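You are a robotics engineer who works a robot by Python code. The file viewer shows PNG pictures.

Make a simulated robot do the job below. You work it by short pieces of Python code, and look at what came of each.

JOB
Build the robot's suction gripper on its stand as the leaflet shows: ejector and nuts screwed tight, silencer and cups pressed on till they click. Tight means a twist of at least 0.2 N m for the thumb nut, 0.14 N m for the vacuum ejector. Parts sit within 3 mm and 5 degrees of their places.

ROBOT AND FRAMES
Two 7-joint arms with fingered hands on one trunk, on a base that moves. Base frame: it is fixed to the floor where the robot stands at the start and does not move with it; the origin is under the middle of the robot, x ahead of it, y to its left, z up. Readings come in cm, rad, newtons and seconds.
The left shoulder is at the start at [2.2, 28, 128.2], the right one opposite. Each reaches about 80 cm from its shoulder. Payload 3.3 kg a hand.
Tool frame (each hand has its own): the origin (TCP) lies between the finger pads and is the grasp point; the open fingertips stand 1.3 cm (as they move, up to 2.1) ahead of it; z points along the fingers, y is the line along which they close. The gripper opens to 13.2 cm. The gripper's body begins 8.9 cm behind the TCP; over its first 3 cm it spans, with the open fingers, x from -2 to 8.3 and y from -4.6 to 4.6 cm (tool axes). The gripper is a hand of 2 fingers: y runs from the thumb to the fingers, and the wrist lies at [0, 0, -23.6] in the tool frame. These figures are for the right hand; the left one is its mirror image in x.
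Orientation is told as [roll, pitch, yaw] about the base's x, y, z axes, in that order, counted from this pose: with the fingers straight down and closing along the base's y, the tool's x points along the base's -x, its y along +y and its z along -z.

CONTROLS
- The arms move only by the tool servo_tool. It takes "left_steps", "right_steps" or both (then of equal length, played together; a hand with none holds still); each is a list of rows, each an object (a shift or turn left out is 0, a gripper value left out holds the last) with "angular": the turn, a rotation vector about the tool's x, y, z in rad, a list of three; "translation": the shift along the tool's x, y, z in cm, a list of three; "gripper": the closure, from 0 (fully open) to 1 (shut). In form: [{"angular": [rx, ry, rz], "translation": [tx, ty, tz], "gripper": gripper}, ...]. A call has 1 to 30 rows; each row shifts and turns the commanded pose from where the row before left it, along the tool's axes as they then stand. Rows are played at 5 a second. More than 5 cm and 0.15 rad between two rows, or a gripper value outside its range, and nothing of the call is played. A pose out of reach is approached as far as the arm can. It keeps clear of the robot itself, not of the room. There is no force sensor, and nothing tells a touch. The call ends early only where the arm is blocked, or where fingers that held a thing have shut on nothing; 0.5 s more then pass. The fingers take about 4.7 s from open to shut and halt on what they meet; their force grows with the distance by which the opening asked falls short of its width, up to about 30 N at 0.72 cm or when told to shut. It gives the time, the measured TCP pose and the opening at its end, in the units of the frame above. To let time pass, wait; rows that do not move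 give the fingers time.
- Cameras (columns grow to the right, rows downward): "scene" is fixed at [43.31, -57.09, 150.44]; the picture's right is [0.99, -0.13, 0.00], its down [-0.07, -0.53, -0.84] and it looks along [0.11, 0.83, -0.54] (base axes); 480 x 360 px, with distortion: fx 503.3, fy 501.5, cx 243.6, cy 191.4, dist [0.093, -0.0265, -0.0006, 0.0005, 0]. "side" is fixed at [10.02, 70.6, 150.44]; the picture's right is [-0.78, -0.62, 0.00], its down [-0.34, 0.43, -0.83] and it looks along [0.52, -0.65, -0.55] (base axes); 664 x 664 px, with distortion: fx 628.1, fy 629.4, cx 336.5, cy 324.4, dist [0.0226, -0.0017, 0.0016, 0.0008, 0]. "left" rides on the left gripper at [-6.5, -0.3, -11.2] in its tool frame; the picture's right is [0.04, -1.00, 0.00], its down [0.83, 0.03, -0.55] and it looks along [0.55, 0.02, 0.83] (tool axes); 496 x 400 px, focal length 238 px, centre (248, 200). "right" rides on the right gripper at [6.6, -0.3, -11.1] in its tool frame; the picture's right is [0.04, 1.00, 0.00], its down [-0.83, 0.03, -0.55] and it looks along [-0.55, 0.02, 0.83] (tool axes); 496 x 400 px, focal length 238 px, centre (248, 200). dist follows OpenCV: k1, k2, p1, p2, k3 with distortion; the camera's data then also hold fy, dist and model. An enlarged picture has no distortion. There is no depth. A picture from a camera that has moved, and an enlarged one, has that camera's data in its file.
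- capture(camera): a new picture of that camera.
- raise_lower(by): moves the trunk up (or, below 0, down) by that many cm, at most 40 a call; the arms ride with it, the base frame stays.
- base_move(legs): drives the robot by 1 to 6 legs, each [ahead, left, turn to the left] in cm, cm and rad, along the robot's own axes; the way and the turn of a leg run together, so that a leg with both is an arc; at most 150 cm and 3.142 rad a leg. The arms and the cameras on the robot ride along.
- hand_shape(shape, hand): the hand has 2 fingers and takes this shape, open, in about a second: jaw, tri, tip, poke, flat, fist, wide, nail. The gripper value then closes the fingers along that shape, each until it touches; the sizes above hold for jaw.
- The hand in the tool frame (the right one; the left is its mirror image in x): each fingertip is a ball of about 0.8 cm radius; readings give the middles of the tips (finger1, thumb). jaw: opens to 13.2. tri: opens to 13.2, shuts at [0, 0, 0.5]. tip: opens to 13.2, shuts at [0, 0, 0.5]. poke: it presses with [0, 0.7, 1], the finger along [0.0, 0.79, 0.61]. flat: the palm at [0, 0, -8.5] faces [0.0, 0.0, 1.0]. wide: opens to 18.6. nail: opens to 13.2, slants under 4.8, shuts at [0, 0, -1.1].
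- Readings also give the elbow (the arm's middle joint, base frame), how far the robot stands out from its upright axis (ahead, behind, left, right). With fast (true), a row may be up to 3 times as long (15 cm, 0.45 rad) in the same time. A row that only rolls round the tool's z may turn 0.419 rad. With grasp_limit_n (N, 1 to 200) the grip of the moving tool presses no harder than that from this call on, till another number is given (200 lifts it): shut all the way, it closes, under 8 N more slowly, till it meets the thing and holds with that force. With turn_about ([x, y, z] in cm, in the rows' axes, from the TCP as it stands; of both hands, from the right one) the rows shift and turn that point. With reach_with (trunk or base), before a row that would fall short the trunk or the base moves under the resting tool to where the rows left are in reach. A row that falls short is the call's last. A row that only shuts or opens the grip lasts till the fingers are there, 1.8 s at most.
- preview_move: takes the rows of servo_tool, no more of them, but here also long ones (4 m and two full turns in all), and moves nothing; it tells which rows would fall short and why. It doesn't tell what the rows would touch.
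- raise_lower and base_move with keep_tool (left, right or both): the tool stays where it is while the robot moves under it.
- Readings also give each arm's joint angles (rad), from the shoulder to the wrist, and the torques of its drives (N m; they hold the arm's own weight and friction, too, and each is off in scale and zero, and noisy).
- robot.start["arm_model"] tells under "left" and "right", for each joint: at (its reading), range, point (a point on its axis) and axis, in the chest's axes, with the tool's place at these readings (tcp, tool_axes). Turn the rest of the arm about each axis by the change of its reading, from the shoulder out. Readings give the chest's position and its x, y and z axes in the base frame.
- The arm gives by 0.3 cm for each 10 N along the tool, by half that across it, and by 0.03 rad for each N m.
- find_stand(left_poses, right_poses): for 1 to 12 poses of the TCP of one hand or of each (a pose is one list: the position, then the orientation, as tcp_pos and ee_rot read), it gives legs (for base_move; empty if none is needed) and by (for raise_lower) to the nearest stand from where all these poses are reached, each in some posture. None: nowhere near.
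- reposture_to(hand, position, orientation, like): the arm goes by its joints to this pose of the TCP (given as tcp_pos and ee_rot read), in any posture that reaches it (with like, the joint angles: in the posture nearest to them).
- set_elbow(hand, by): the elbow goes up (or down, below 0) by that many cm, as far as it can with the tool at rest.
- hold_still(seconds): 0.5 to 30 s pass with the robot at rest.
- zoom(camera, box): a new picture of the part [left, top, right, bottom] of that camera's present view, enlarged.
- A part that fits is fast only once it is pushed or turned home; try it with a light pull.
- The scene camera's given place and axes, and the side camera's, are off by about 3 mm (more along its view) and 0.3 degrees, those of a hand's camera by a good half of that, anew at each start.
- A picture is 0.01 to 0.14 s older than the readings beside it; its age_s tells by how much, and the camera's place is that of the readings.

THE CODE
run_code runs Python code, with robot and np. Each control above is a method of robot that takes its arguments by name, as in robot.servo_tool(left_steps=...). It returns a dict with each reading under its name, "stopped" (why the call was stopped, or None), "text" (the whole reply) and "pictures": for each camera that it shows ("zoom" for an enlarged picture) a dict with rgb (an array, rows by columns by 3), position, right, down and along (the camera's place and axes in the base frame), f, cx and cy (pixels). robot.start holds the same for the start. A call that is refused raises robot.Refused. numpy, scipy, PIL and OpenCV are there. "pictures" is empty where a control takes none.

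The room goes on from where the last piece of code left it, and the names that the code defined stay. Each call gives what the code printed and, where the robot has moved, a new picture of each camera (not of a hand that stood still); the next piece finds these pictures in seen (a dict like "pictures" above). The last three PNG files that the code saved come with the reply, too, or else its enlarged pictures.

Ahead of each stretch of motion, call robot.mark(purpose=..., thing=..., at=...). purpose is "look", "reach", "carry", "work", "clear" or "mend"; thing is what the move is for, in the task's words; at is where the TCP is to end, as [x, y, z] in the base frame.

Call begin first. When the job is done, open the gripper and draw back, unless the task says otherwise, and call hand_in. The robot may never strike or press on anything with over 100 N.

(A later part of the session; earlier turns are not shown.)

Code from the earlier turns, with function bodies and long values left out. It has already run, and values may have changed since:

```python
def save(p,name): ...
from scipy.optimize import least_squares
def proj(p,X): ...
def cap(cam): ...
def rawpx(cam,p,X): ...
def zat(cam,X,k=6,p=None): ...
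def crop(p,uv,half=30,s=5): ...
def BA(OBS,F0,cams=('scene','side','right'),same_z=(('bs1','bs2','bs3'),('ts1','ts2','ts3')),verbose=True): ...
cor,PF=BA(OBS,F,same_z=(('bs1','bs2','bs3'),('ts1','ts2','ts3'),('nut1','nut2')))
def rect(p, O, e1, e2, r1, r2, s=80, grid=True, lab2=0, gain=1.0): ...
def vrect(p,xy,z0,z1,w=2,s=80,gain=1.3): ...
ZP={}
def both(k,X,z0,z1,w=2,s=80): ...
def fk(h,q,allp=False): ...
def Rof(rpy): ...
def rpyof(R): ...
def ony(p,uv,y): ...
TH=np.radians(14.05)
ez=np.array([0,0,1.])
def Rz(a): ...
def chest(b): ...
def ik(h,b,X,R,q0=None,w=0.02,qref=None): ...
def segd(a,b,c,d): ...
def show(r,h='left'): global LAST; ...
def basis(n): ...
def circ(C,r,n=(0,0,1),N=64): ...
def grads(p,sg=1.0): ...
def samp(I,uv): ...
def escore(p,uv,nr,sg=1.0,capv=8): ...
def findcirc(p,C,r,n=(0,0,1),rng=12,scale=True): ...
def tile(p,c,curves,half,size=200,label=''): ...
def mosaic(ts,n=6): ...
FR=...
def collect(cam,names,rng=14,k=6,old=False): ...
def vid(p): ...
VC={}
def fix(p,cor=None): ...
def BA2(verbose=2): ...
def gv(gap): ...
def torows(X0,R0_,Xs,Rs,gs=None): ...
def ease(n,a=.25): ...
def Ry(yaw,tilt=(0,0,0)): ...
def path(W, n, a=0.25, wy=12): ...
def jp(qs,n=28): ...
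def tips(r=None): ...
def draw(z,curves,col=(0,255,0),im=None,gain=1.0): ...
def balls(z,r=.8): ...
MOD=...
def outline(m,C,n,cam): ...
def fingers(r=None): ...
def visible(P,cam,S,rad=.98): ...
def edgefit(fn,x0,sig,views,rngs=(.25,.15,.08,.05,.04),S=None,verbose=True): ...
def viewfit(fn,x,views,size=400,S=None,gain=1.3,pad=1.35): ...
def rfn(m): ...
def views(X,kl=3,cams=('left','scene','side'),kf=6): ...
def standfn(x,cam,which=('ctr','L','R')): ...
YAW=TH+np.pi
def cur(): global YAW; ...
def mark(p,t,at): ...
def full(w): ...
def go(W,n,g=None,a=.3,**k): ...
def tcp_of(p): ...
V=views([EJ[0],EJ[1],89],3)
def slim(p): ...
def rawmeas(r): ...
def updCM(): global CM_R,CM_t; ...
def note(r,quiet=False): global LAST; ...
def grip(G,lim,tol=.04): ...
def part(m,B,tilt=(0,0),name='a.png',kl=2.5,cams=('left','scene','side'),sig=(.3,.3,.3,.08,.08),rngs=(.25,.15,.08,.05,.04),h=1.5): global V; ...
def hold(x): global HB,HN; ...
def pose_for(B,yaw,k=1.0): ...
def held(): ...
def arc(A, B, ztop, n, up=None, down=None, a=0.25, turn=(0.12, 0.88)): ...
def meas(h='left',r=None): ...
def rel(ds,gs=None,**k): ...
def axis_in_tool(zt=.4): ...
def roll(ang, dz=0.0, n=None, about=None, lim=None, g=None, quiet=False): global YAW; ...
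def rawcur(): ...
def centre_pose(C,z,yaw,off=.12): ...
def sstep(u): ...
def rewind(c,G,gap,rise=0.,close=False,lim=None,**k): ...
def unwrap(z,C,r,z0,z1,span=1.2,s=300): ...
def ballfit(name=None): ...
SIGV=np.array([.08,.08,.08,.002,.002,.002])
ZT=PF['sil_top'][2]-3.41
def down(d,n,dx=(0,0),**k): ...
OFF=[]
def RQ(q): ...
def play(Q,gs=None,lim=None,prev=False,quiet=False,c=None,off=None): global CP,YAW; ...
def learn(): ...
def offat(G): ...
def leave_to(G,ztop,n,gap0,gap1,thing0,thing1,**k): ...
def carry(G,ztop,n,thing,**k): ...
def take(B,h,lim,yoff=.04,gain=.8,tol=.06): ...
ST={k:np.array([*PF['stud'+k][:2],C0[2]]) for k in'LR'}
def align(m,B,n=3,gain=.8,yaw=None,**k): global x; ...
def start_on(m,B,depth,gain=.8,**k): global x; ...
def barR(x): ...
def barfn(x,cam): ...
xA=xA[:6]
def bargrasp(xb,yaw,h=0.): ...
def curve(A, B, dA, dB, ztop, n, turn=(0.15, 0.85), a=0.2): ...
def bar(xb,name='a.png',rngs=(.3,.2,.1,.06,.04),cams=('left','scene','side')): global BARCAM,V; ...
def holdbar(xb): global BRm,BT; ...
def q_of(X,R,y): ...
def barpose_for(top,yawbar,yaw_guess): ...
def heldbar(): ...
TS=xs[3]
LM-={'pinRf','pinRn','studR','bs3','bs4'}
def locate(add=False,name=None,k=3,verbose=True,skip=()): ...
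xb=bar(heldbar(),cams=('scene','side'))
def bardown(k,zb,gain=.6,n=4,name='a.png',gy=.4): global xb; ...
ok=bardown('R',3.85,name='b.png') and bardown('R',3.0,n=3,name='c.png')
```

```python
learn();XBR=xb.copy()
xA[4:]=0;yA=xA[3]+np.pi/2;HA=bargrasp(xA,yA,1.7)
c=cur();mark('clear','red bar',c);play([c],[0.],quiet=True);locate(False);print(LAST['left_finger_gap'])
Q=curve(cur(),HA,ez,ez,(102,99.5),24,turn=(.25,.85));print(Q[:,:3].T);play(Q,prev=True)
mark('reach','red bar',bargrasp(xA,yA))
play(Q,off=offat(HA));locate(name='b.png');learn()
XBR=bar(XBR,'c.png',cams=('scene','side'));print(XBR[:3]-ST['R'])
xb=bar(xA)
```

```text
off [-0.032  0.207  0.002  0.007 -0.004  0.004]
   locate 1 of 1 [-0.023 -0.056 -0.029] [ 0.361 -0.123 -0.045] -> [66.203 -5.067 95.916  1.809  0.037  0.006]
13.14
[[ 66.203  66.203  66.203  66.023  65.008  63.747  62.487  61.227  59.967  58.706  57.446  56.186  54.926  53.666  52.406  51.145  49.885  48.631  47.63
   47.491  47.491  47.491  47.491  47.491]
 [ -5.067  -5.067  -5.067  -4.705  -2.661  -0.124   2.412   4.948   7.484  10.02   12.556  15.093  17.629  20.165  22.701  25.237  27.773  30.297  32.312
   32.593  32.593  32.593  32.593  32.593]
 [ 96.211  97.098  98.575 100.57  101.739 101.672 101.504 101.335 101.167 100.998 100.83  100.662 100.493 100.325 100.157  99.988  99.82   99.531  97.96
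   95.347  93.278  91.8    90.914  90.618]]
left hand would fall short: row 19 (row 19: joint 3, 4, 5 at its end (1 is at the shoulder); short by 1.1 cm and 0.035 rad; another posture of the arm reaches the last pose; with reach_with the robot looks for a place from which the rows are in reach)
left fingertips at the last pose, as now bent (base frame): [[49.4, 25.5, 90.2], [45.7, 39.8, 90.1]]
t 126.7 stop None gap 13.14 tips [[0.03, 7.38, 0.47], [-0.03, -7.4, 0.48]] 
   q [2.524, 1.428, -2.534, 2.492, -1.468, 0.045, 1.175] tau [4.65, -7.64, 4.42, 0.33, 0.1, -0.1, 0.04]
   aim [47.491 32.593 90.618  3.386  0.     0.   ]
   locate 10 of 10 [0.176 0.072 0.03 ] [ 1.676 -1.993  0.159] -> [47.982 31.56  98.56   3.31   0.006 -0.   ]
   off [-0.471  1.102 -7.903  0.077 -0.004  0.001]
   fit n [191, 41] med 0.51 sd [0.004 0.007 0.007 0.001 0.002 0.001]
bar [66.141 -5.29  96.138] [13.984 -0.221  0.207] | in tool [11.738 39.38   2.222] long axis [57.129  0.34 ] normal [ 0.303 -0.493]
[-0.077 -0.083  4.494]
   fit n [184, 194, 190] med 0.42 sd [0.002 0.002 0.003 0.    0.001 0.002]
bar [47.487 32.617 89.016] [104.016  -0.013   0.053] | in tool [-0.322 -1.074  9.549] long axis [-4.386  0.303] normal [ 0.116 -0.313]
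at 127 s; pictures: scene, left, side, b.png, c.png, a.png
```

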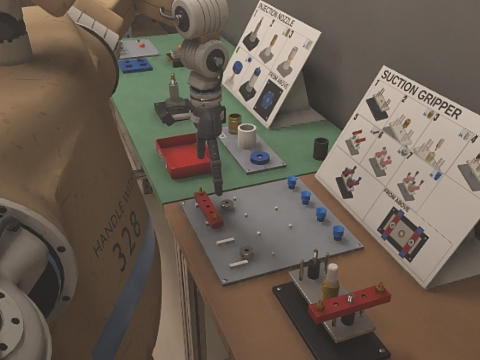

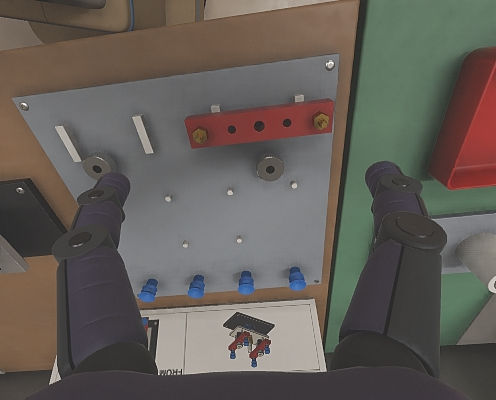

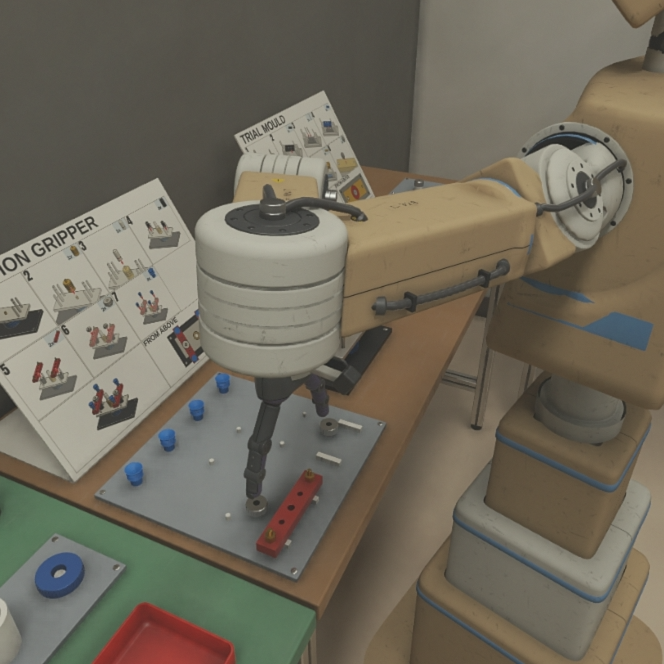

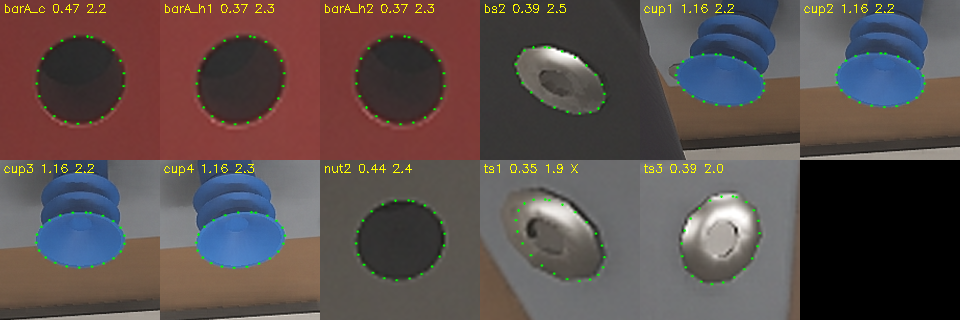

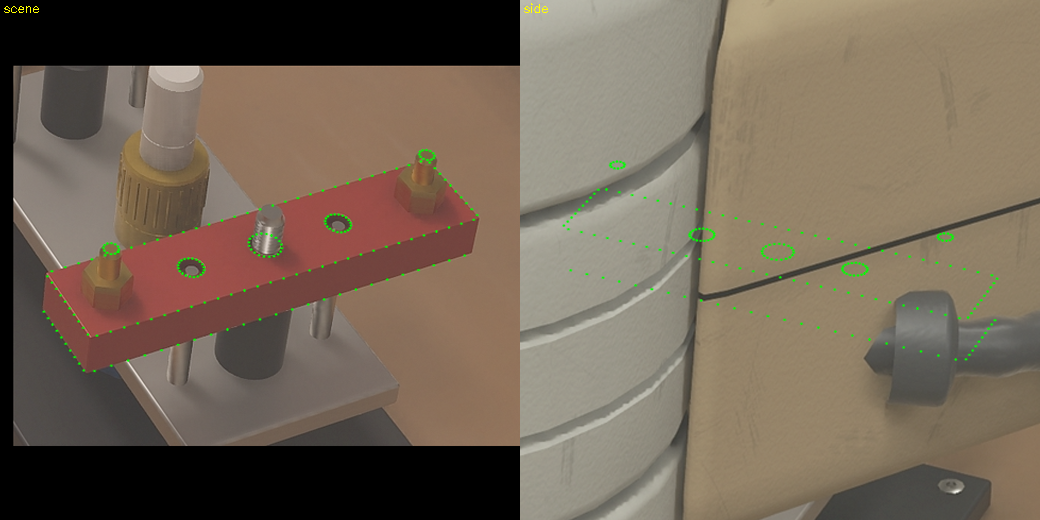

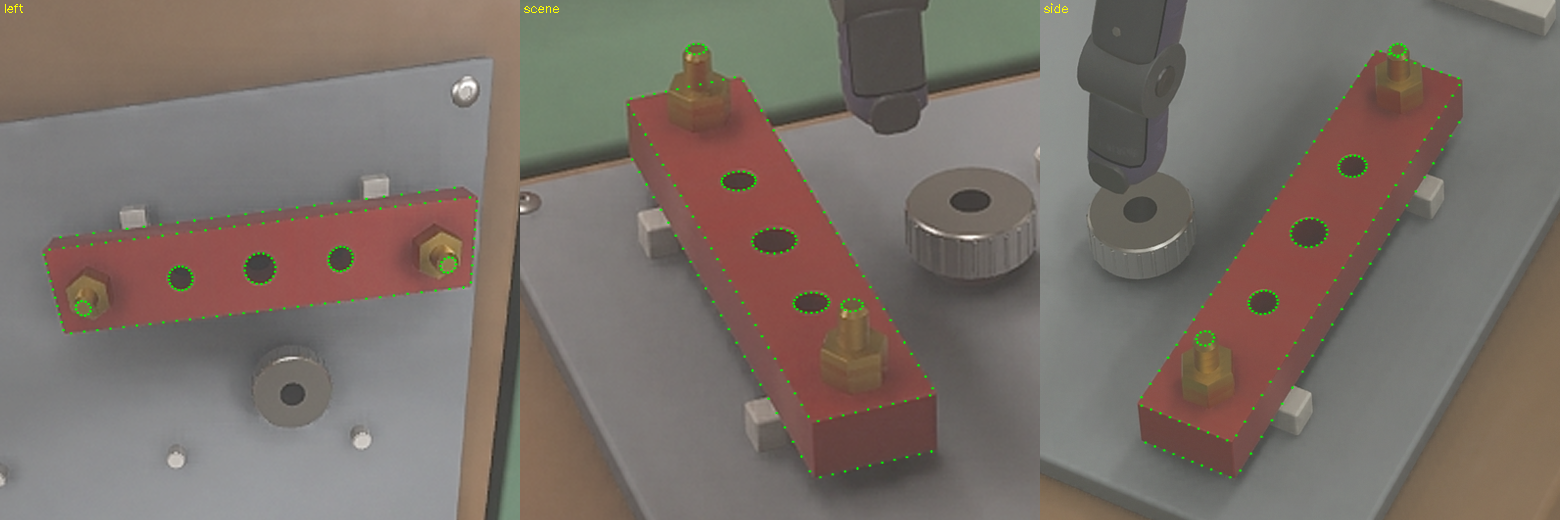

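```python
print(LAST['text'])
OFF.pop();CP=cur()+offat(cur());XBR=np.array([66.205,-5.166,96.033,np.radians(13.86),0,0])
Q=path([cur(),[47.7,32.3,94.5,3.37],HA,bargrasp(xA,yA)],10)[2];play(Q,prev=True)
GA=bargrasp(xA,yA);GL=np.array([*ST['L'][:2],99.3,TH+np.pi/2,0,0])
Q2=curve(GA,GL,ez,ez,(94.5,102.3),20,turn=(.2,.85));play(np.vstack([Q,Q2]),prev=True);print(Q2[:,:4].T)
```

```text
clock: 126.7
left_tcp_pos: [48.02, 31.43, 98.49]
left_ee_rot: [-0.005, 0.001, -2.974]
left_finger_gap: 13.14
left_shape: jaw
left_fingertips: [[0.03, 7.38, 0.47], [-0.03, -7.4, 0.48]]
left_joint angles: [2.524, 1.428, -2.534, 2.492, -1.468, 0.045, 1.175]
left_joint torques: [4.65, -7.64, 4.42, 0.33, 0.1, -0.1, 0.04]
left_elbow: [34.78, 45.97, 131.48]
left hand out of reach, approached as far as the arm can: row 19 (row 19: joint 3, 4, 5 at its end (1 is at the shoulder); short by 1.0 cm and 0.035 rad)
right_tcp_pos: [39.99, -48.99, 75.9]
right_ee_rot: [0.004, 0.0, -0.296]
right_finger_gap: 13.2
right_shape: jaw
right_fingertips: [[-0.04, 7.33, 0.61], [-0.01, -7.43, 0.54]]
right_joint angles: [0.965, 1.253, -2.138, 2.122, -0.527, -0.674, 0.829]
right_joint torques: [6.02, 5.2, 1.74, 2.36, -0.03, 0.04, -0.01]
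right_elbow: [37.55, -65.52, 120.16]
left joints allow a turn about the tool's z of: [4.189, -1.745]
trunk travel left (down, up): [-56.3, 19.8]
robot x, y, heading: [26.88, -10.46, 0.003]
stands out: [28.0, 29.4, 63.3, 61.9]
chest position: [27.5, -10.38, 128.05]
chest axes: [[0.9999, 0.0003, -0.0107], [-0.0003, 1.0, -0.0001], [0.0107, 0.0001, 0.9999]]
every row is in reach
left fingertips at the last pose, as now bent (base frame): [[49.4, 25.3, 88.3], [45.8, 39.7, 88.3]]
every row is in reach
left fingertips at the last pose, as now bent (base frame): [[56.5, 3.3, 98.8], [70.9, 6.9, 98.8]]
[[ 47.491  47.491  47.494  47.822  48.796  49.971  51.161  52.352  53.543  54.733  55.924  57.114  58.305  59.495  60.686  61.878  62.941  63.495  63.596
   63.603]
 [ 32.593  32.593  32.587  32.031  30.38   28.388  26.369  24.35   22.332  20.313  18.294  16.276  14.257  12.239  10.22    8.199   6.397   5.458   5.286
    5.273]
 [ 89.22   90.125  91.633  93.608  95.023  95.701  96.277  96.853  97.43   98.006  98.582  99.159  99.735 100.311 100.888 101.451 101.446 100.479  99.601
   99.3  ]
 [  3.386   3.386   3.386   3.386   3.357   3.27    3.13    2.979   2.828   2.677   2.526   2.375   2.224   2.073   1.932   1.845   1.816   1.816   1.816
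    1.816]]
at 127 s; pictures: scene, side
```

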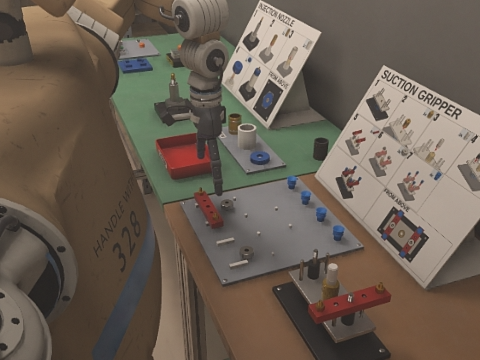

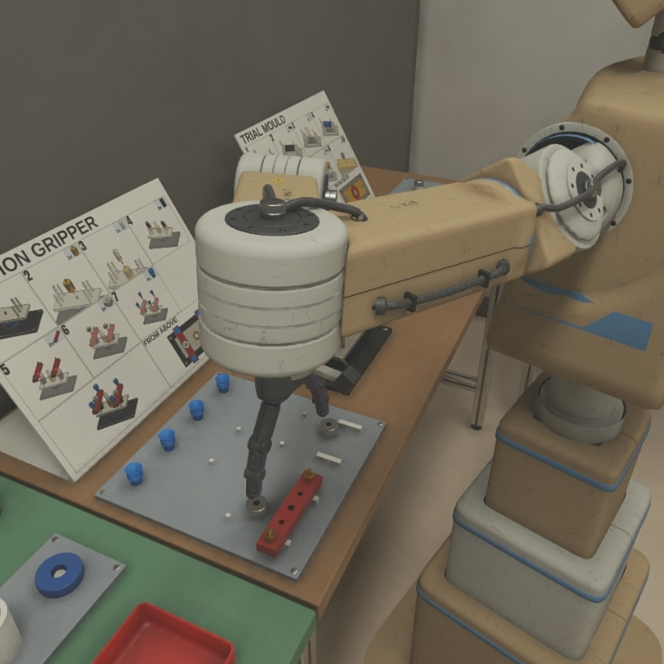

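```python
def play(Q,gs=None,lim=None,prev=False,quiet=False,c=None,off=None):
    global YAW,CP
    c=cur() if c is None else c;Q=np.array([full(q) for q in Q]);o0=CP-c
    Qc=Q+o0
    if off is not None:
        d=np.r_[0,np.cumsum(np.linalg.norm(np.diff(Q[:,:2],axis=0),axis=1))];Qc=Qc+(d/d[-1])[:,None]*(off-o0)
    rows=torows(CP[:3],RQ(CP),Qc[:,:3],[RQ(q) for q in Qc],gs)
    for d in rows:
        for k in('translation','angular'): d[k]=[0. if abs(v)<1e-7 else v for v in d[k]]
    if prev or len(rows)>5:
        t=robot.preview_move(left_steps=rows)['text']
        if prev: print(t);return
        if 'every row is in reach' not in t: raise RuntimeError('not played: '+t)
    kw={} if lim is None else dict(grasp_limit_n=lim)
    r=robot.servo_tool(left_steps=rows,**kw);YAW=Q[-1][3];CP=Qc[-1].copy();note(r,quiet)
    if not quiet: print('   aim',Q[-1])
    if r['stopped'] or 'out of reach' in r['text']: raise RuntimeError(r['text'])
    return r
HA=bargrasp(xA,yA,2.3)
go([[47.7,32.3,94.5,3.37],HA],9);locate();print(CP-cur())
xb=bar(xA)
```

```text
t 128.9 stop None gap 13.14 tips [[0.03, 7.38, 0.47], [-0.03, -7.4, 0.48]] 
   q [2.061, 1.463, -2.436, 2.335, -1.248, -0.227, 1.058] tau [5.17, -3.77, 4.62, 1.33, -0.03, -0.14, 0.03]
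   aim [47.491 32.593 91.218  3.386  0.     0.   ]
   locate 8 of 8 [ 0.094 -0.028  0.074] [-0.68  -2.266  1.213] -> [47.562 32.532 91.101  3.385 -0.002  0.001]
[-0.054  0.128  0.157  0.001  0.004 -0.   ]
   fit n [187, 174, 176] med 0.47 sd [0.002 0.002 0.003 0.001 0.001 0.002]
bar [47.485 32.62  89.018] [104.015   0.002  -0.001] | in tool [-0.05  -0.107  2.083] long axis [-0.077 -0.102] normal [-0.091  0.102]
at 129 s; pictures: scene, left, side, a.png
```

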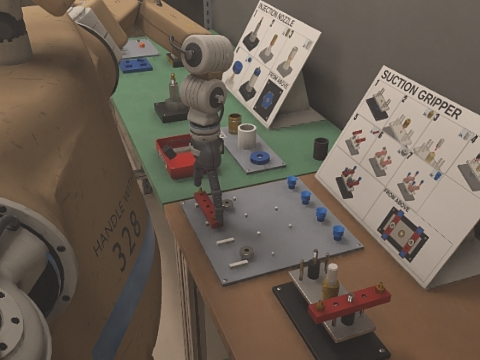

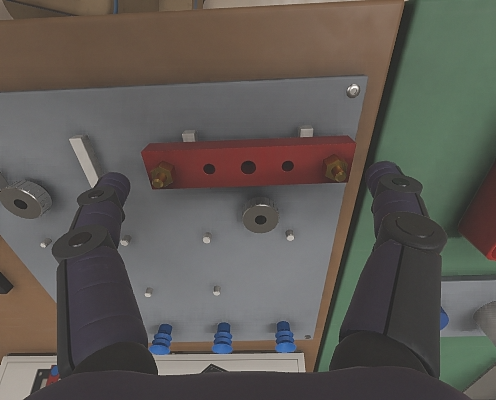

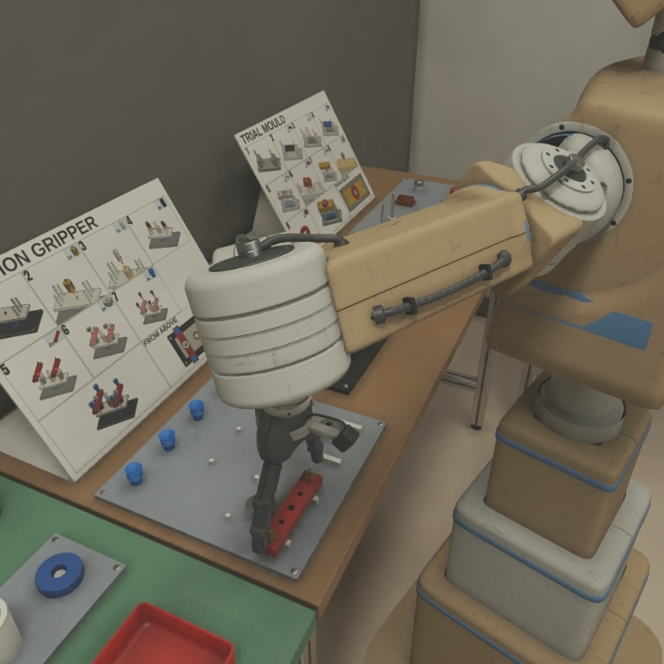

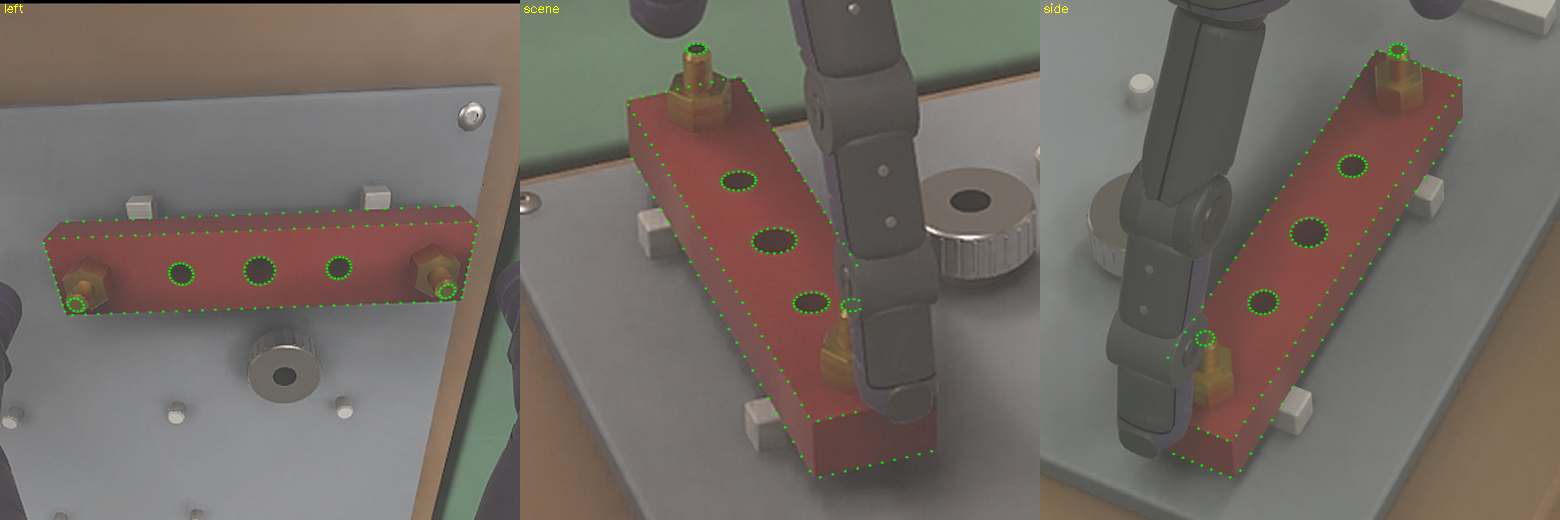

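```python
learn();c=cur();GA=bargrasp(xb,yA);G=c.copy();G[:2]+=.6*(GA-c)[:2];G[2]=GA[2]
go([G],5);locate();xb=bar(xb,None)
X,R=meas();e=R.T@(xb[:3]-X)
assert abs(e[0])<.2 and abs(e[2]+.12)<.2
LM-={'barA_c','barA_h1','barA_h2','pinLf','pinLn','studL'}
play([cur()],[1],15);locate();xb=bar(xb,'b.png')
assert 12<LAST['left_finger_gap']<12.7 and np.abs(xb[4:]).max()<.05
holdbar(xb);G=barpose_for(ST['L']+[0,0,5.7+.6+1.4],TS,TH+np.pi/2)
Q=curve(cur(),G,ez,ez,(94.5,102.3),23,turn=(.2,.82))
mark('carry','red bar',G);play(Q,off=offat(G));locate(name='c.png');learn()
xb=bar(heldbar(),cams=('scene','side'));print(xb[:3]-ST['L'],np.degrees(xb[3]-TS))
```

```text
off [-0.054  0.128  0.157  0.001  0.004 -0.   ]
t 130.3 stop None gap 13.14 tips [[0.03, 7.38, 0.47], [-0.03, -7.4, 0.48]] 
   q [1.817, 1.45, -2.293, 2.286, -1.169, -0.288, 1.011] tau [5.16, -1.61, 4.3, 1.43, 0.13, -0.11, 0.0]
   aim [47.52  32.567 88.918  3.385 -0.002  0.001]
   locate 5 of 5 [-0.101 -0.019  0.032] [-0.19  -1.319  1.263] -> [47.468 32.485 88.903  3.385 -0.002  0.001]
   fit n [186, 155, 162] med 0.47 sd [0.002 0.002 0.003 0.001 0.001 0.002]
bar [47.483 32.62  89.018] [104.024   0.015  -0.058] | in tool [ 0.047 -0.126 -0.116] long axis [-0.066 -0.079] normal [-0.135  0.079]
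t 131.6 stop None gap 12.38 tips [[-0.01, 6.83, 0.59], [-0.04, -6.87, 0.66]] 
   q [1.82, 1.452, -2.293, 2.286, -1.171, -0.288, 1.009] tau [5.06, -1.78, 4.2, 1.15, 0.14, 0.0, 0.01]
   aim [47.468 32.485 88.903  3.385 -0.002  0.001]
   locate 2 of 2 [-0.09   0.001  0.021] [ 0.176 -1.027  0.678] -> [47.469 32.501 88.934  3.386 -0.003  0.001]
   fit n [177, 142, 159] med 0.5 sd [0.002 0.003 0.004 0.001 0.001 0.002]
bar [47.523 32.478 89.022] [104.058   0.005  -0.086] | in tool [ 0.046  0.035 -0.088] long axis [-0.064 -0.127] normal [-0.154  0.127]
t 137.2 stop None gap 12.37 tips [[-0.01, 6.83, 0.59], [-0.04, -6.87, 0.66]] 
   q [1.911, 0.305, -1.97, 1.861, -1.194, 0.218, 0.206] tau [13.86, 0.95, 5.59, -0.49, 0.04, -0.12, 0.03]
   aim [63.626  5.327 99.256  1.815  0.002  0.003]
   locate 2 of 2 [-0.007  0.043  0.076] [-1.128 -0.345 -0.04 ] -> [63.564  5.311 99.201  1.815 -0.005  0.   ]
   off [-0.021  0.249  0.037  0.001  0.005  0.004]
   fit n [174, 169] med 0.48 sd [0.003 0.002 0.002 0.001 0.002 0.001]
bar [63.579  5.237 99.269] [14.031 -0.    -0.149] | in tool [ 0.076  0.004 -0.067] long axis [-0.012 -0.234] normal [0.241 0.234]
[-0.024 -0.037  7.625] 0.003030573722441003
at 137 s; pictures: scene, left, side, b.png, c.png, a.png
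```

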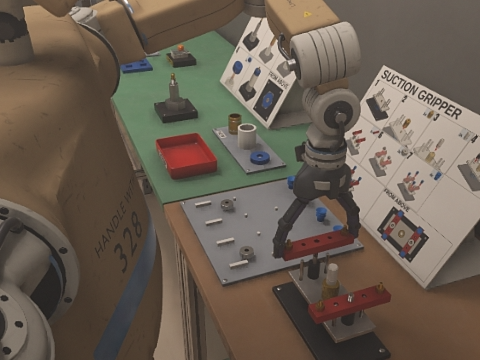

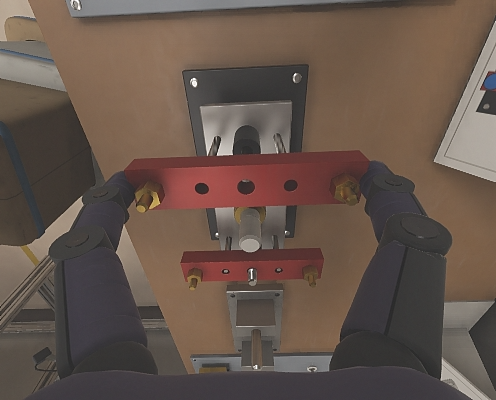

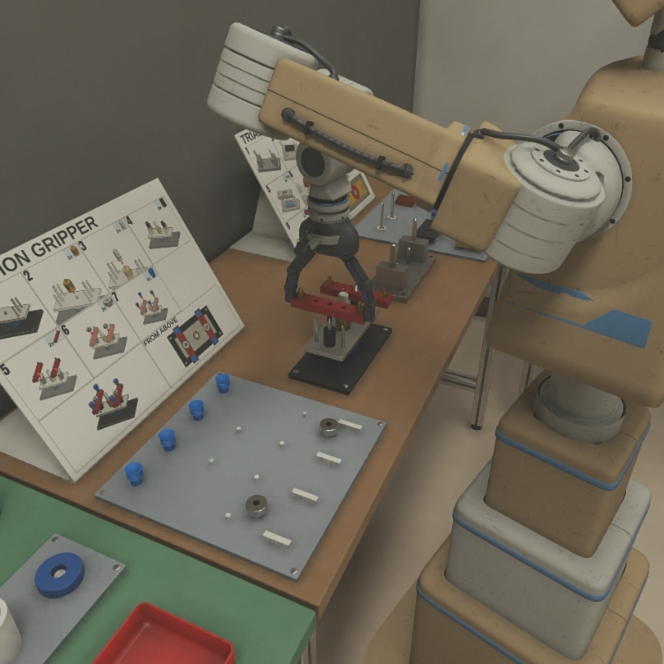

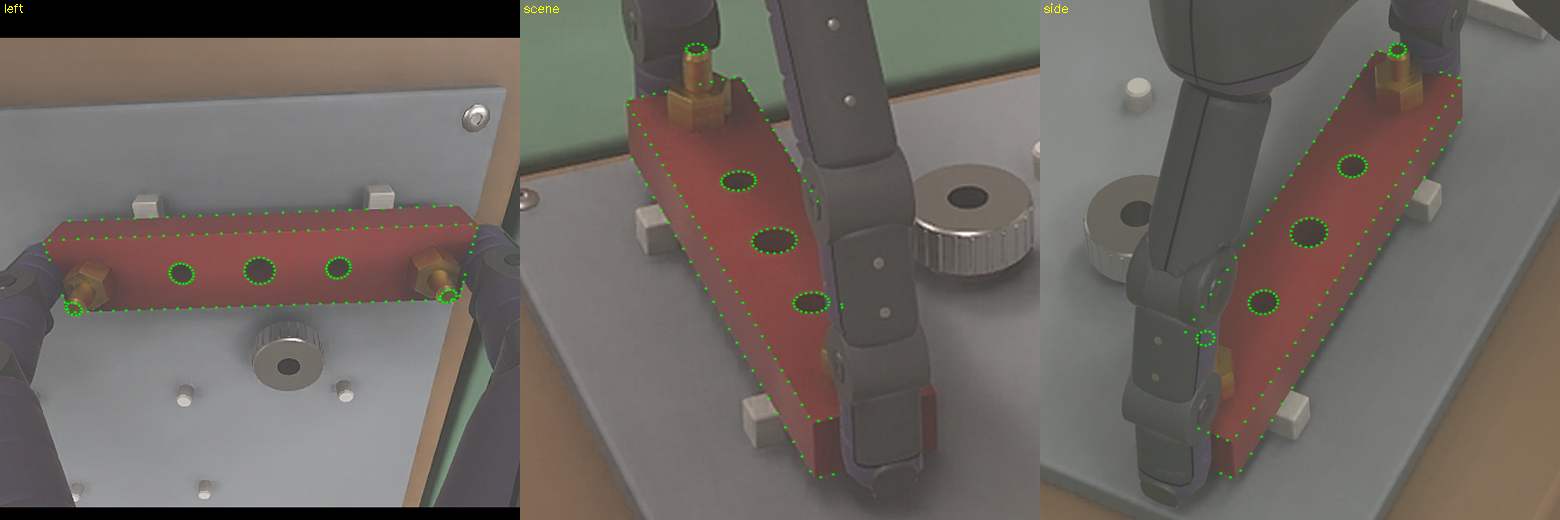

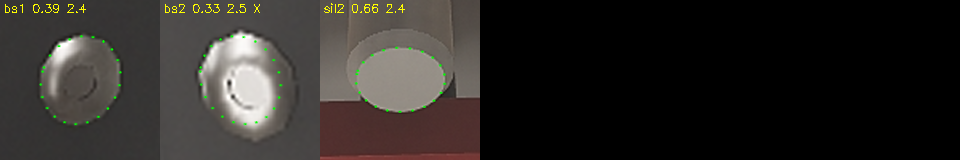

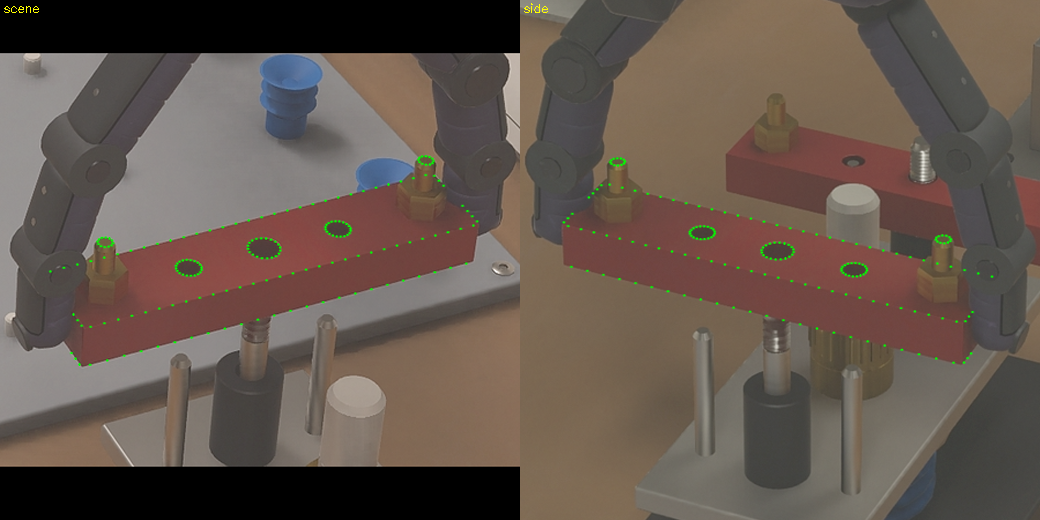

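```python
ok=bardown('L',5.1,gain=.4,name='a.png') and bardown('L',3.02,n=7,name='c.png');print(ok)
```

```text
t 138.3 stop None gap 12.37 tips [[-0.01, 6.83, 0.59], [-0.04, -6.87, 0.66]] 
   q [1.883, 0.3, -1.983, 1.847, -1.182, 0.192, 0.199] tau [13.35, 0.04, 5.35, -0.81, 0.08, -0.09, 0.01]
   aim [63.574  5.326 98.077  1.815 -0.005  0.   ]
   locate 2 of 2 [-0.029  0.203 -0.069] [-1.988 -0.303 -0.156] -> [63.568  5.376 98.133  1.815 -0.004  0.001]
   fit n [172, 170] med 0.49 sd [0.003 0.002 0.002 0.001 0.002 0.001]
bar [63.582  5.31  98.218] [14.052  0.032 -0.139] | in tool [ 0.069  0.002 -0.084] long axis [-0.046 -0.238] normal [0.214 0.238]
  d [-0.021  0.036  5.173] 0.02444073139151366 lag 0.07345868884132756
t 140.0 stop None gap 12.37 tips [[-0.01, 6.83, 0.59], [-0.04, -6.87, 0.66]] 
   q [1.833, 0.29, -2.005, 1.826, -1.161, 0.145, 0.188] tau [13.58, 0.83, 5.25, -0.31, -0.02, 0.0, 0.0]
   aim [63.58   5.355 95.98   1.815 -0.004  0.001]
   locate 3 of 3 [ 0.072 -0.044 -0.   ] [0.496 0.674 0.731] -> [63.565  5.337 95.972  1.815 -0.003  0.002]
   fit n [174, 168] med 0.51 sd [0.003 0.003 0.002 0.001 0.002 0.001]
bar [63.568  5.267 96.038] [14.09   0.031 -0.076] | in tool [ 0.07   0.014 -0.065] long axis [-0.082 -0.261] normal [0.167 0.261]
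  d [-0.035 -0.007  2.994] 0.06202786804101901 lag -0.02606754520377308
True
at 140 s; pictures: scene, left, side, a.png, c.png
```

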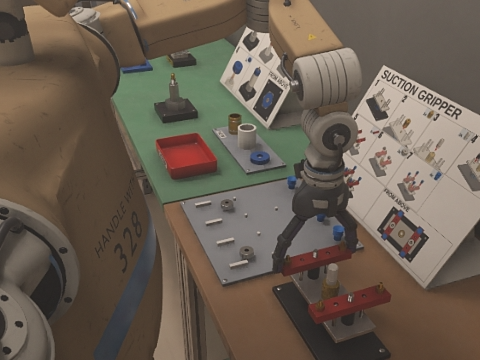

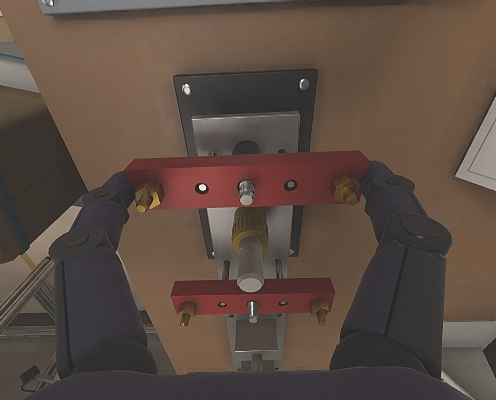

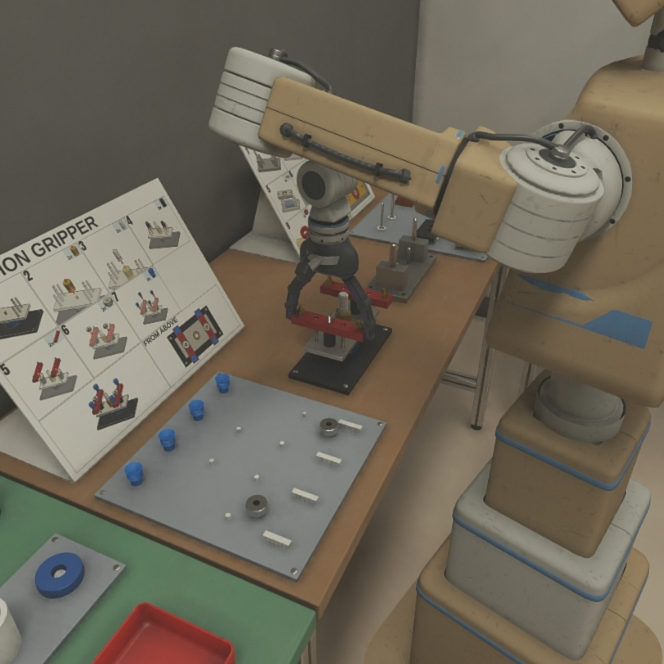

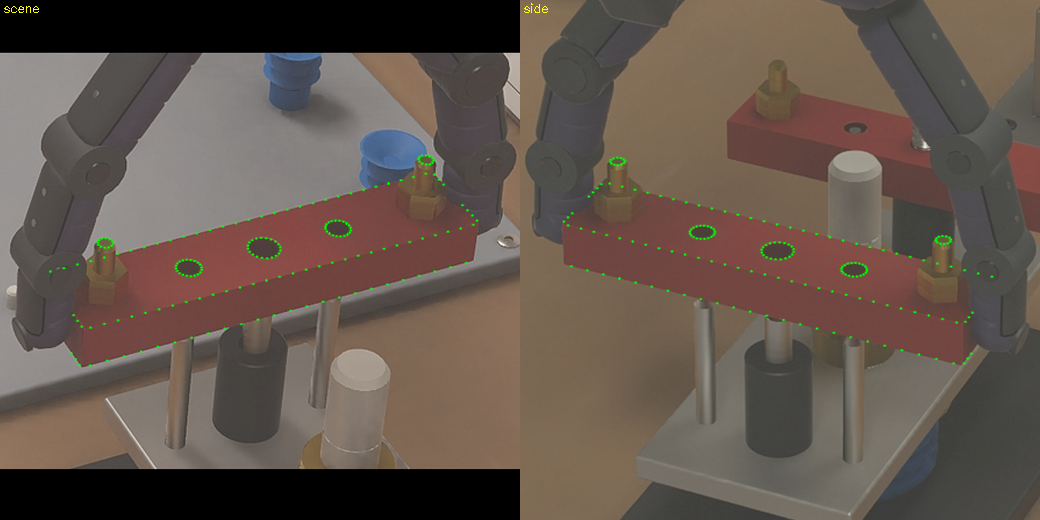

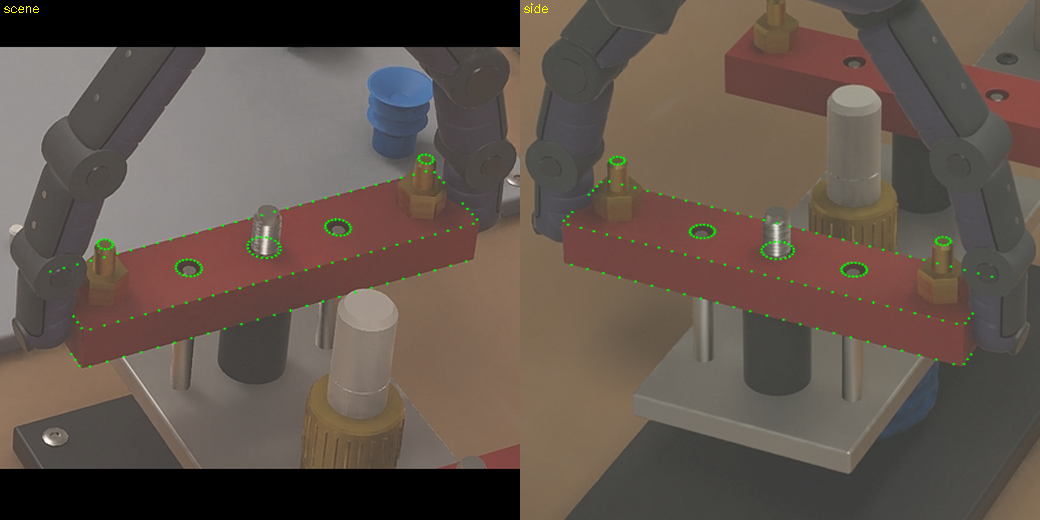

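```python
learn();XBL=xb.copy()
B=np.array([*PF['nut1'][:2],ZT]);G=centre_pose(B,ZT+1.62,3.9,.03)
c=cur();mark('clear','red bar',c);play([c],[0.],quiet=True);locate(False);print(LAST['left_finger_gap'])
Q=curve(cur(),G,ez,ez,(101.8,99),30,turn=(.26,.92));print(Q[:,:4].T)
k0=int(np.argmax(Q[:,2]>98.3));print(k0)
mark('reach','thumb nut',G)
play(Q,[0. if i<k0 else gv(3.9) for i in range(30)],off=offat(G));locate(name='b.png');learn()
XBR=bar(XBR,None,cams=('scene','side'));print(XBR[:3]-ST['R'])
XBL=bar(XBL,'c.png',cams=('scene','side'));print(XBL[:3]-ST['L'])
x=part('nut',B,h=1)
```

```text
off [ 0.001  0.215 -0.012  0.001  0.003  0.002]
   locate 3 of 3 [ 0.068 -0.073  0.02 ] [0.749 0.716 0.837] -> [63.56   5.362 95.958  1.815 -0.003  0.002]
13.19
[[ 63.56   63.56   63.56   63.56   63.56   63.496  63.104  62.399  61.627  60.861  60.099  59.337  58.575  57.812  57.05   56.288  55.536  54.827  54.231
   53.867  53.77   53.77   53.77   53.77   53.77   53.77   53.77   53.77   53.77   53.77 ]
 [  5.362   5.362   5.362   5.362   5.362   5.441   5.928   6.804   7.762   8.713   9.659  10.605  11.551  12.498  13.444  14.39   15.324  16.204  16.944
   17.396  17.516  17.516  17.516  17.516  17.516  17.516  17.516  17.516  17.516  17.516]
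 [ 96.061  96.369  96.884  97.604  98.529  99.652 100.693 101.166 101.203 101.028 100.81  100.592 100.374 100.156  99.938  99.72   99.431  98.941  98.162
   97.083  95.864  94.629  93.395  92.16   91.029  90.103  89.383  88.869  88.56   88.457]
 [  1.815   1.815   1.815   1.815   1.815   1.815   1.815   1.816   1.839   1.896   1.986   2.108   2.239   2.371   2.502   2.634   2.766   2.897   3.029
    3.16    3.292   3.424   3.555   3.685   3.788   3.857   3.894   3.9     3.9     3.9  ]]
4
t 147.4 stop None gap 3.98 tips [[-0.03, 2.68, 0.48], [-0.07, -2.81, 0.45]] 
   q [1.621, 0.747, -2.1, 2.243, -1.15, -0.276, 2.185] tau [10.25, -0.33, 4.21, 1.39, -0.05, -0.12, 0.07]
   aim [53.77  17.516 88.457  3.9    0.     0.   ]
   locate 4 of 4 [ 0.038 -0.006  0.003] [ 0.196  0.115 -2.173] -> [53.636 17.527 88.47   3.899  0.001  0.003]
   off [ 0.111  0.139  0.03   0.002  0.001 -0.002]
   fit n [193, 114] med 0.48 sd [0.003 0.003 0.003 0.001 0.002 0.001]
bar [66.186 -5.185 96.028] [13.819 -0.104  0.026] | in tool [-6.51  25.1   -7.623] long axis [49.816 -0.117] normal [-0.004 -0.231]
[-0.032  0.021  4.384]
   fit n [191, 103] med 0.49 sd [0.003 0.003 0.003 0.001 0.002 0.001]
bar [63.584  5.283 96.031] [14.09  -0.267 -0.038] | in tool [-1.204 15.707 -7.606] long axis [49.949 -0.138] normal [ 0.062 -0.393]
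[-0.02   0.01   4.387]
   fit n [45, 44, 10] med 0.48 sd [0.012 0.012 0.008 0.009 0.007]
nut bottom [53.821 17.516 86.834] tilt deg [-0.424 -0.587] | in tool [0.129 0.14  1.635] [-0.805 -0.038]
at 147 s; pictures: scene, left, side, b.png, c.png, a.png
```

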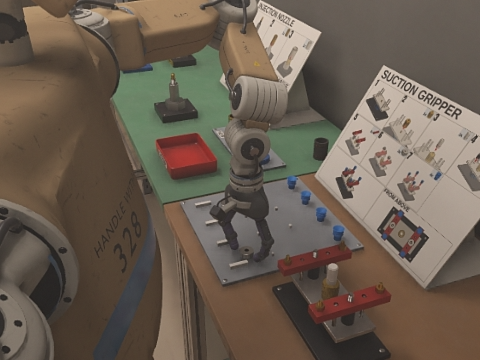

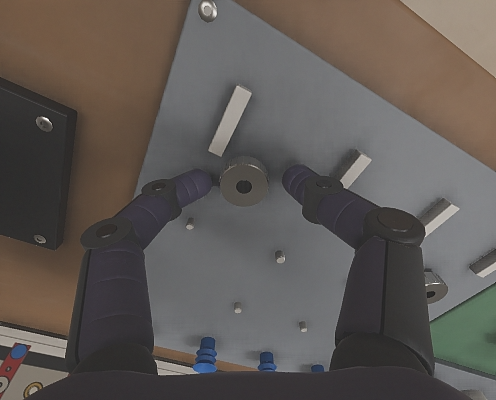

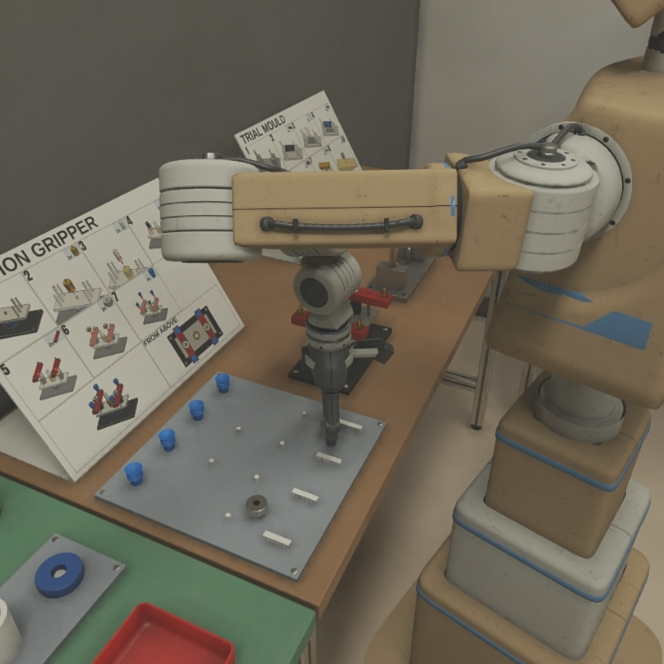

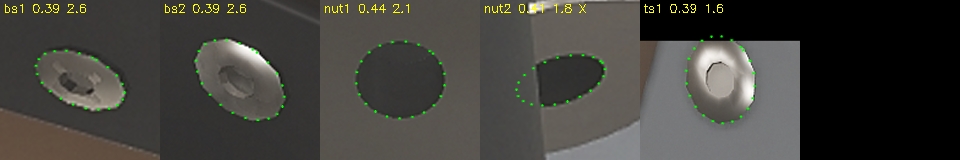

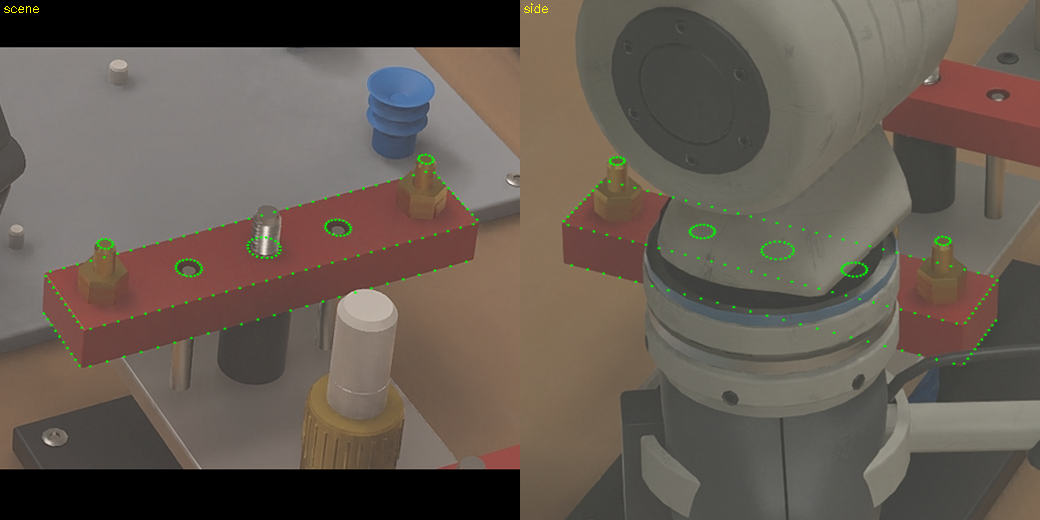

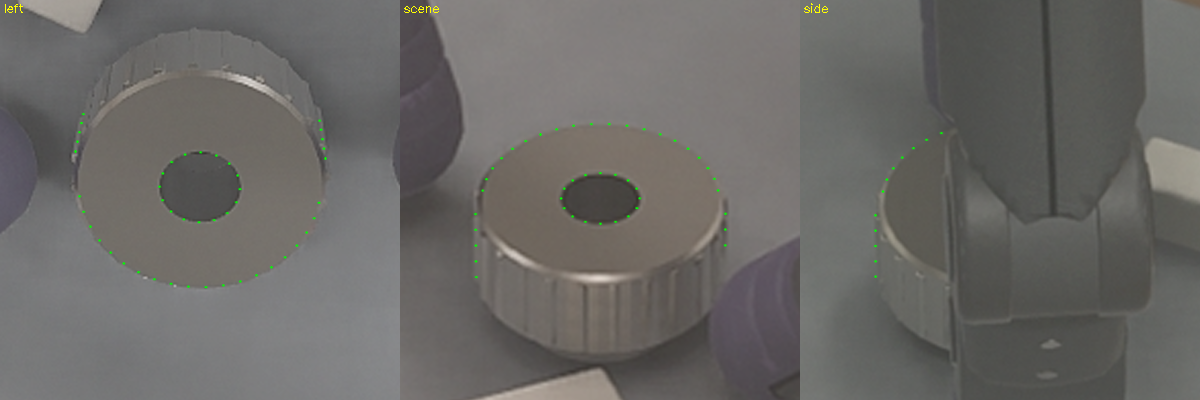

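```python
Vn=V[:2]+[ZP['nut1','side']]
def nfn(p,cam):
    MOD['tmp']=[('c',p[3],.55,1.4),('o',.435,1.6),('f',p[4],1.59),('n',p[3],p[5])];return outline('tmp',p[:3],ez,cam)
p=edgefit(nfn,[*B,1.37,1.3,.42],[.1,.1,.1,.05,.05,.15],Vn);print(p);MOD['nut']=list(MOD['tmp']);save(viewfit(nfn,p,Vn,pad=1.5),'b.png')
LM-={'nut1'}
def addbar(k,xb):
    Rb=barR(xb)
    for s,nm in((1,'f'),(-1,'n')):
        PF['barb'+k+nm]=xb[:3]+Rb@[s*5.1,0,1.7];FR['barb'+k+nm]=.21;PF['hole'+k+nm]=xb[:3]+Rb@[s*2.4,0,0];FR['hole'+k+nm]=.365
        LM.update({'barb'+k+nm,'hole'+k+nm})
addbar('L',XBL);addbar('R',XBR);LM|={'studL','bs3','bs4'}
take(p[:3],1.56,12,.03)
x=part('nut',p[:3],h=1)
```

```text
Traceback (most recent call last):
  File "code70", line 5, in <module>
    p=edgefit(nfn,[*B,1.37,1.3,.42],[.1,.1,.1,.05,.05,.15],Vn);print(p);MOD['nut']=list(MOD['tmp']);save(viewfit(nfn,p,Vn,pad=1.5),'b.png')
  File "code21", line 48, in edgefit
    s=least_squares(res,x,loss='cauchy',f_scale=max(1,rg/.05),x_scale=sig);x=s.x
  File "code21", line 47, in res
    return np.concatenate([((proj(q,fn(x,q['position'])[0])-u)*nr).sum(1)*w for q,(u,nr,w) in zip(Q,tg)]+[(x-x0)/sig])
                             ~~~~~~~~~~~~~~~~~~~~~~~~~~~~~~^~
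ValueError: operands could not be broadcast together with shapes (67,2) (66,2)
at 147 s; pictures: none, as the robot has not moved
```

```python
def outline(m,C,n,cam):
    n=n/np.linalg.norm(n);P=[];T=[]
    for e in MOD[m]:
        w=cam-C;w=w-n*(w@n);D=np.linalg.norm(w);w=w/D;s=np.cross(n,w);r=e[1];a0=np.arccos(min(1,r/D))
        if e[0]=='c':
            for sg in(1,-1):
                for z in np.linspace(e[2],e[3],max(4,int((e[3]-e[2])*6))): P.append(C+n*z+r*(w*np.cos(a0)+sg*s*np.sin(a0)));T.append(n)
        else:
            N=32 if r>.9 else 21 if r>.55 else 16;A=np.linspace(0,2*np.pi,N,endpoint=False) if e[0]=='o' else np.linspace(-a0,a0,N*2//3)*.92 if e[0]=='n' else np.pi+np.linspace(-1,1,N*2//3)*1.45
            for a in A: P.append(C+n*e[2]+r*(w*np.cos(a)+s*np.sin(a)));T.append(-w*np.sin(a)+s*np.cos(a))
    return np.array(P),np.array(T)
p=edgefit(nfn,[*B,1.37,1.3,.42],[.1,.1,.1,.05,.05,.15],Vn);print(p);MOD['nut']=list(MOD['tmp']);save(viewfit(nfn,p,Vn,pad=1.5),'b.png')
assert np.abs(p[:3]-B).max()<.08
LM-={'nut1'}
def addbar(k,xb):
    Rb=barR(xb)
    for s,nm in((1,'f'),(-1,'n')):
        PF['barb'+k+nm]=xb[:3]+Rb@[s*5.1,0,1.7];FR['barb'+k+nm]=.21;PF['hole'+k+nm]=xb[:3]+Rb@[s*2.4,0,0];FR['hole'+k+nm]=.365
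        LM.update({'barb'+k+nm,'hole'+k+nm})
addbar('L',XBL);addbar('R',XBR);LM|={'studL','bs3','bs4'}
take(p[:3],1.56,12,.03)
x=part('nut',p[:3],h=1)
```

```text
fit n [68, 61, 67] med 0.51 sd [0.003 0.003 0.005 0.005 0.005 0.01 ]
[53.805 17.496 86.835  1.383  1.315  0.585]
   take: off in tool [0.101 0.109 0.075]
t 148.9 stop None gap 2.38 tips [[0.07, 1.79, 0.4], [-0.02, -1.91, 0.36]] 
   q [1.621, 0.747, -2.098, 2.238, -1.15, -0.276, 2.18] tau [10.19, -0.02, 4.41, 1.35, 0.07, -0.02, 0.03]
   aim [53.755 17.52  88.41   3.899  0.001  0.003]
   locate 3 of 3 [-0.105 -0.078  0.078] [ 1.234 -2.072  0.239] -> [53.755 17.54  88.391  3.896  0.     0.004]
   fit n [49, 47, 16] med 0.54 sd [0.013 0.012 0.007 0.009 0.008]
nut bottom [53.787 17.593 86.814] tilt deg [-1.206  0.811] | in tool [ 0.065 -0.012  1.577] [-0.475 -1.584]
at 149 s; pictures: scene, left, side, b.png, a.png
```

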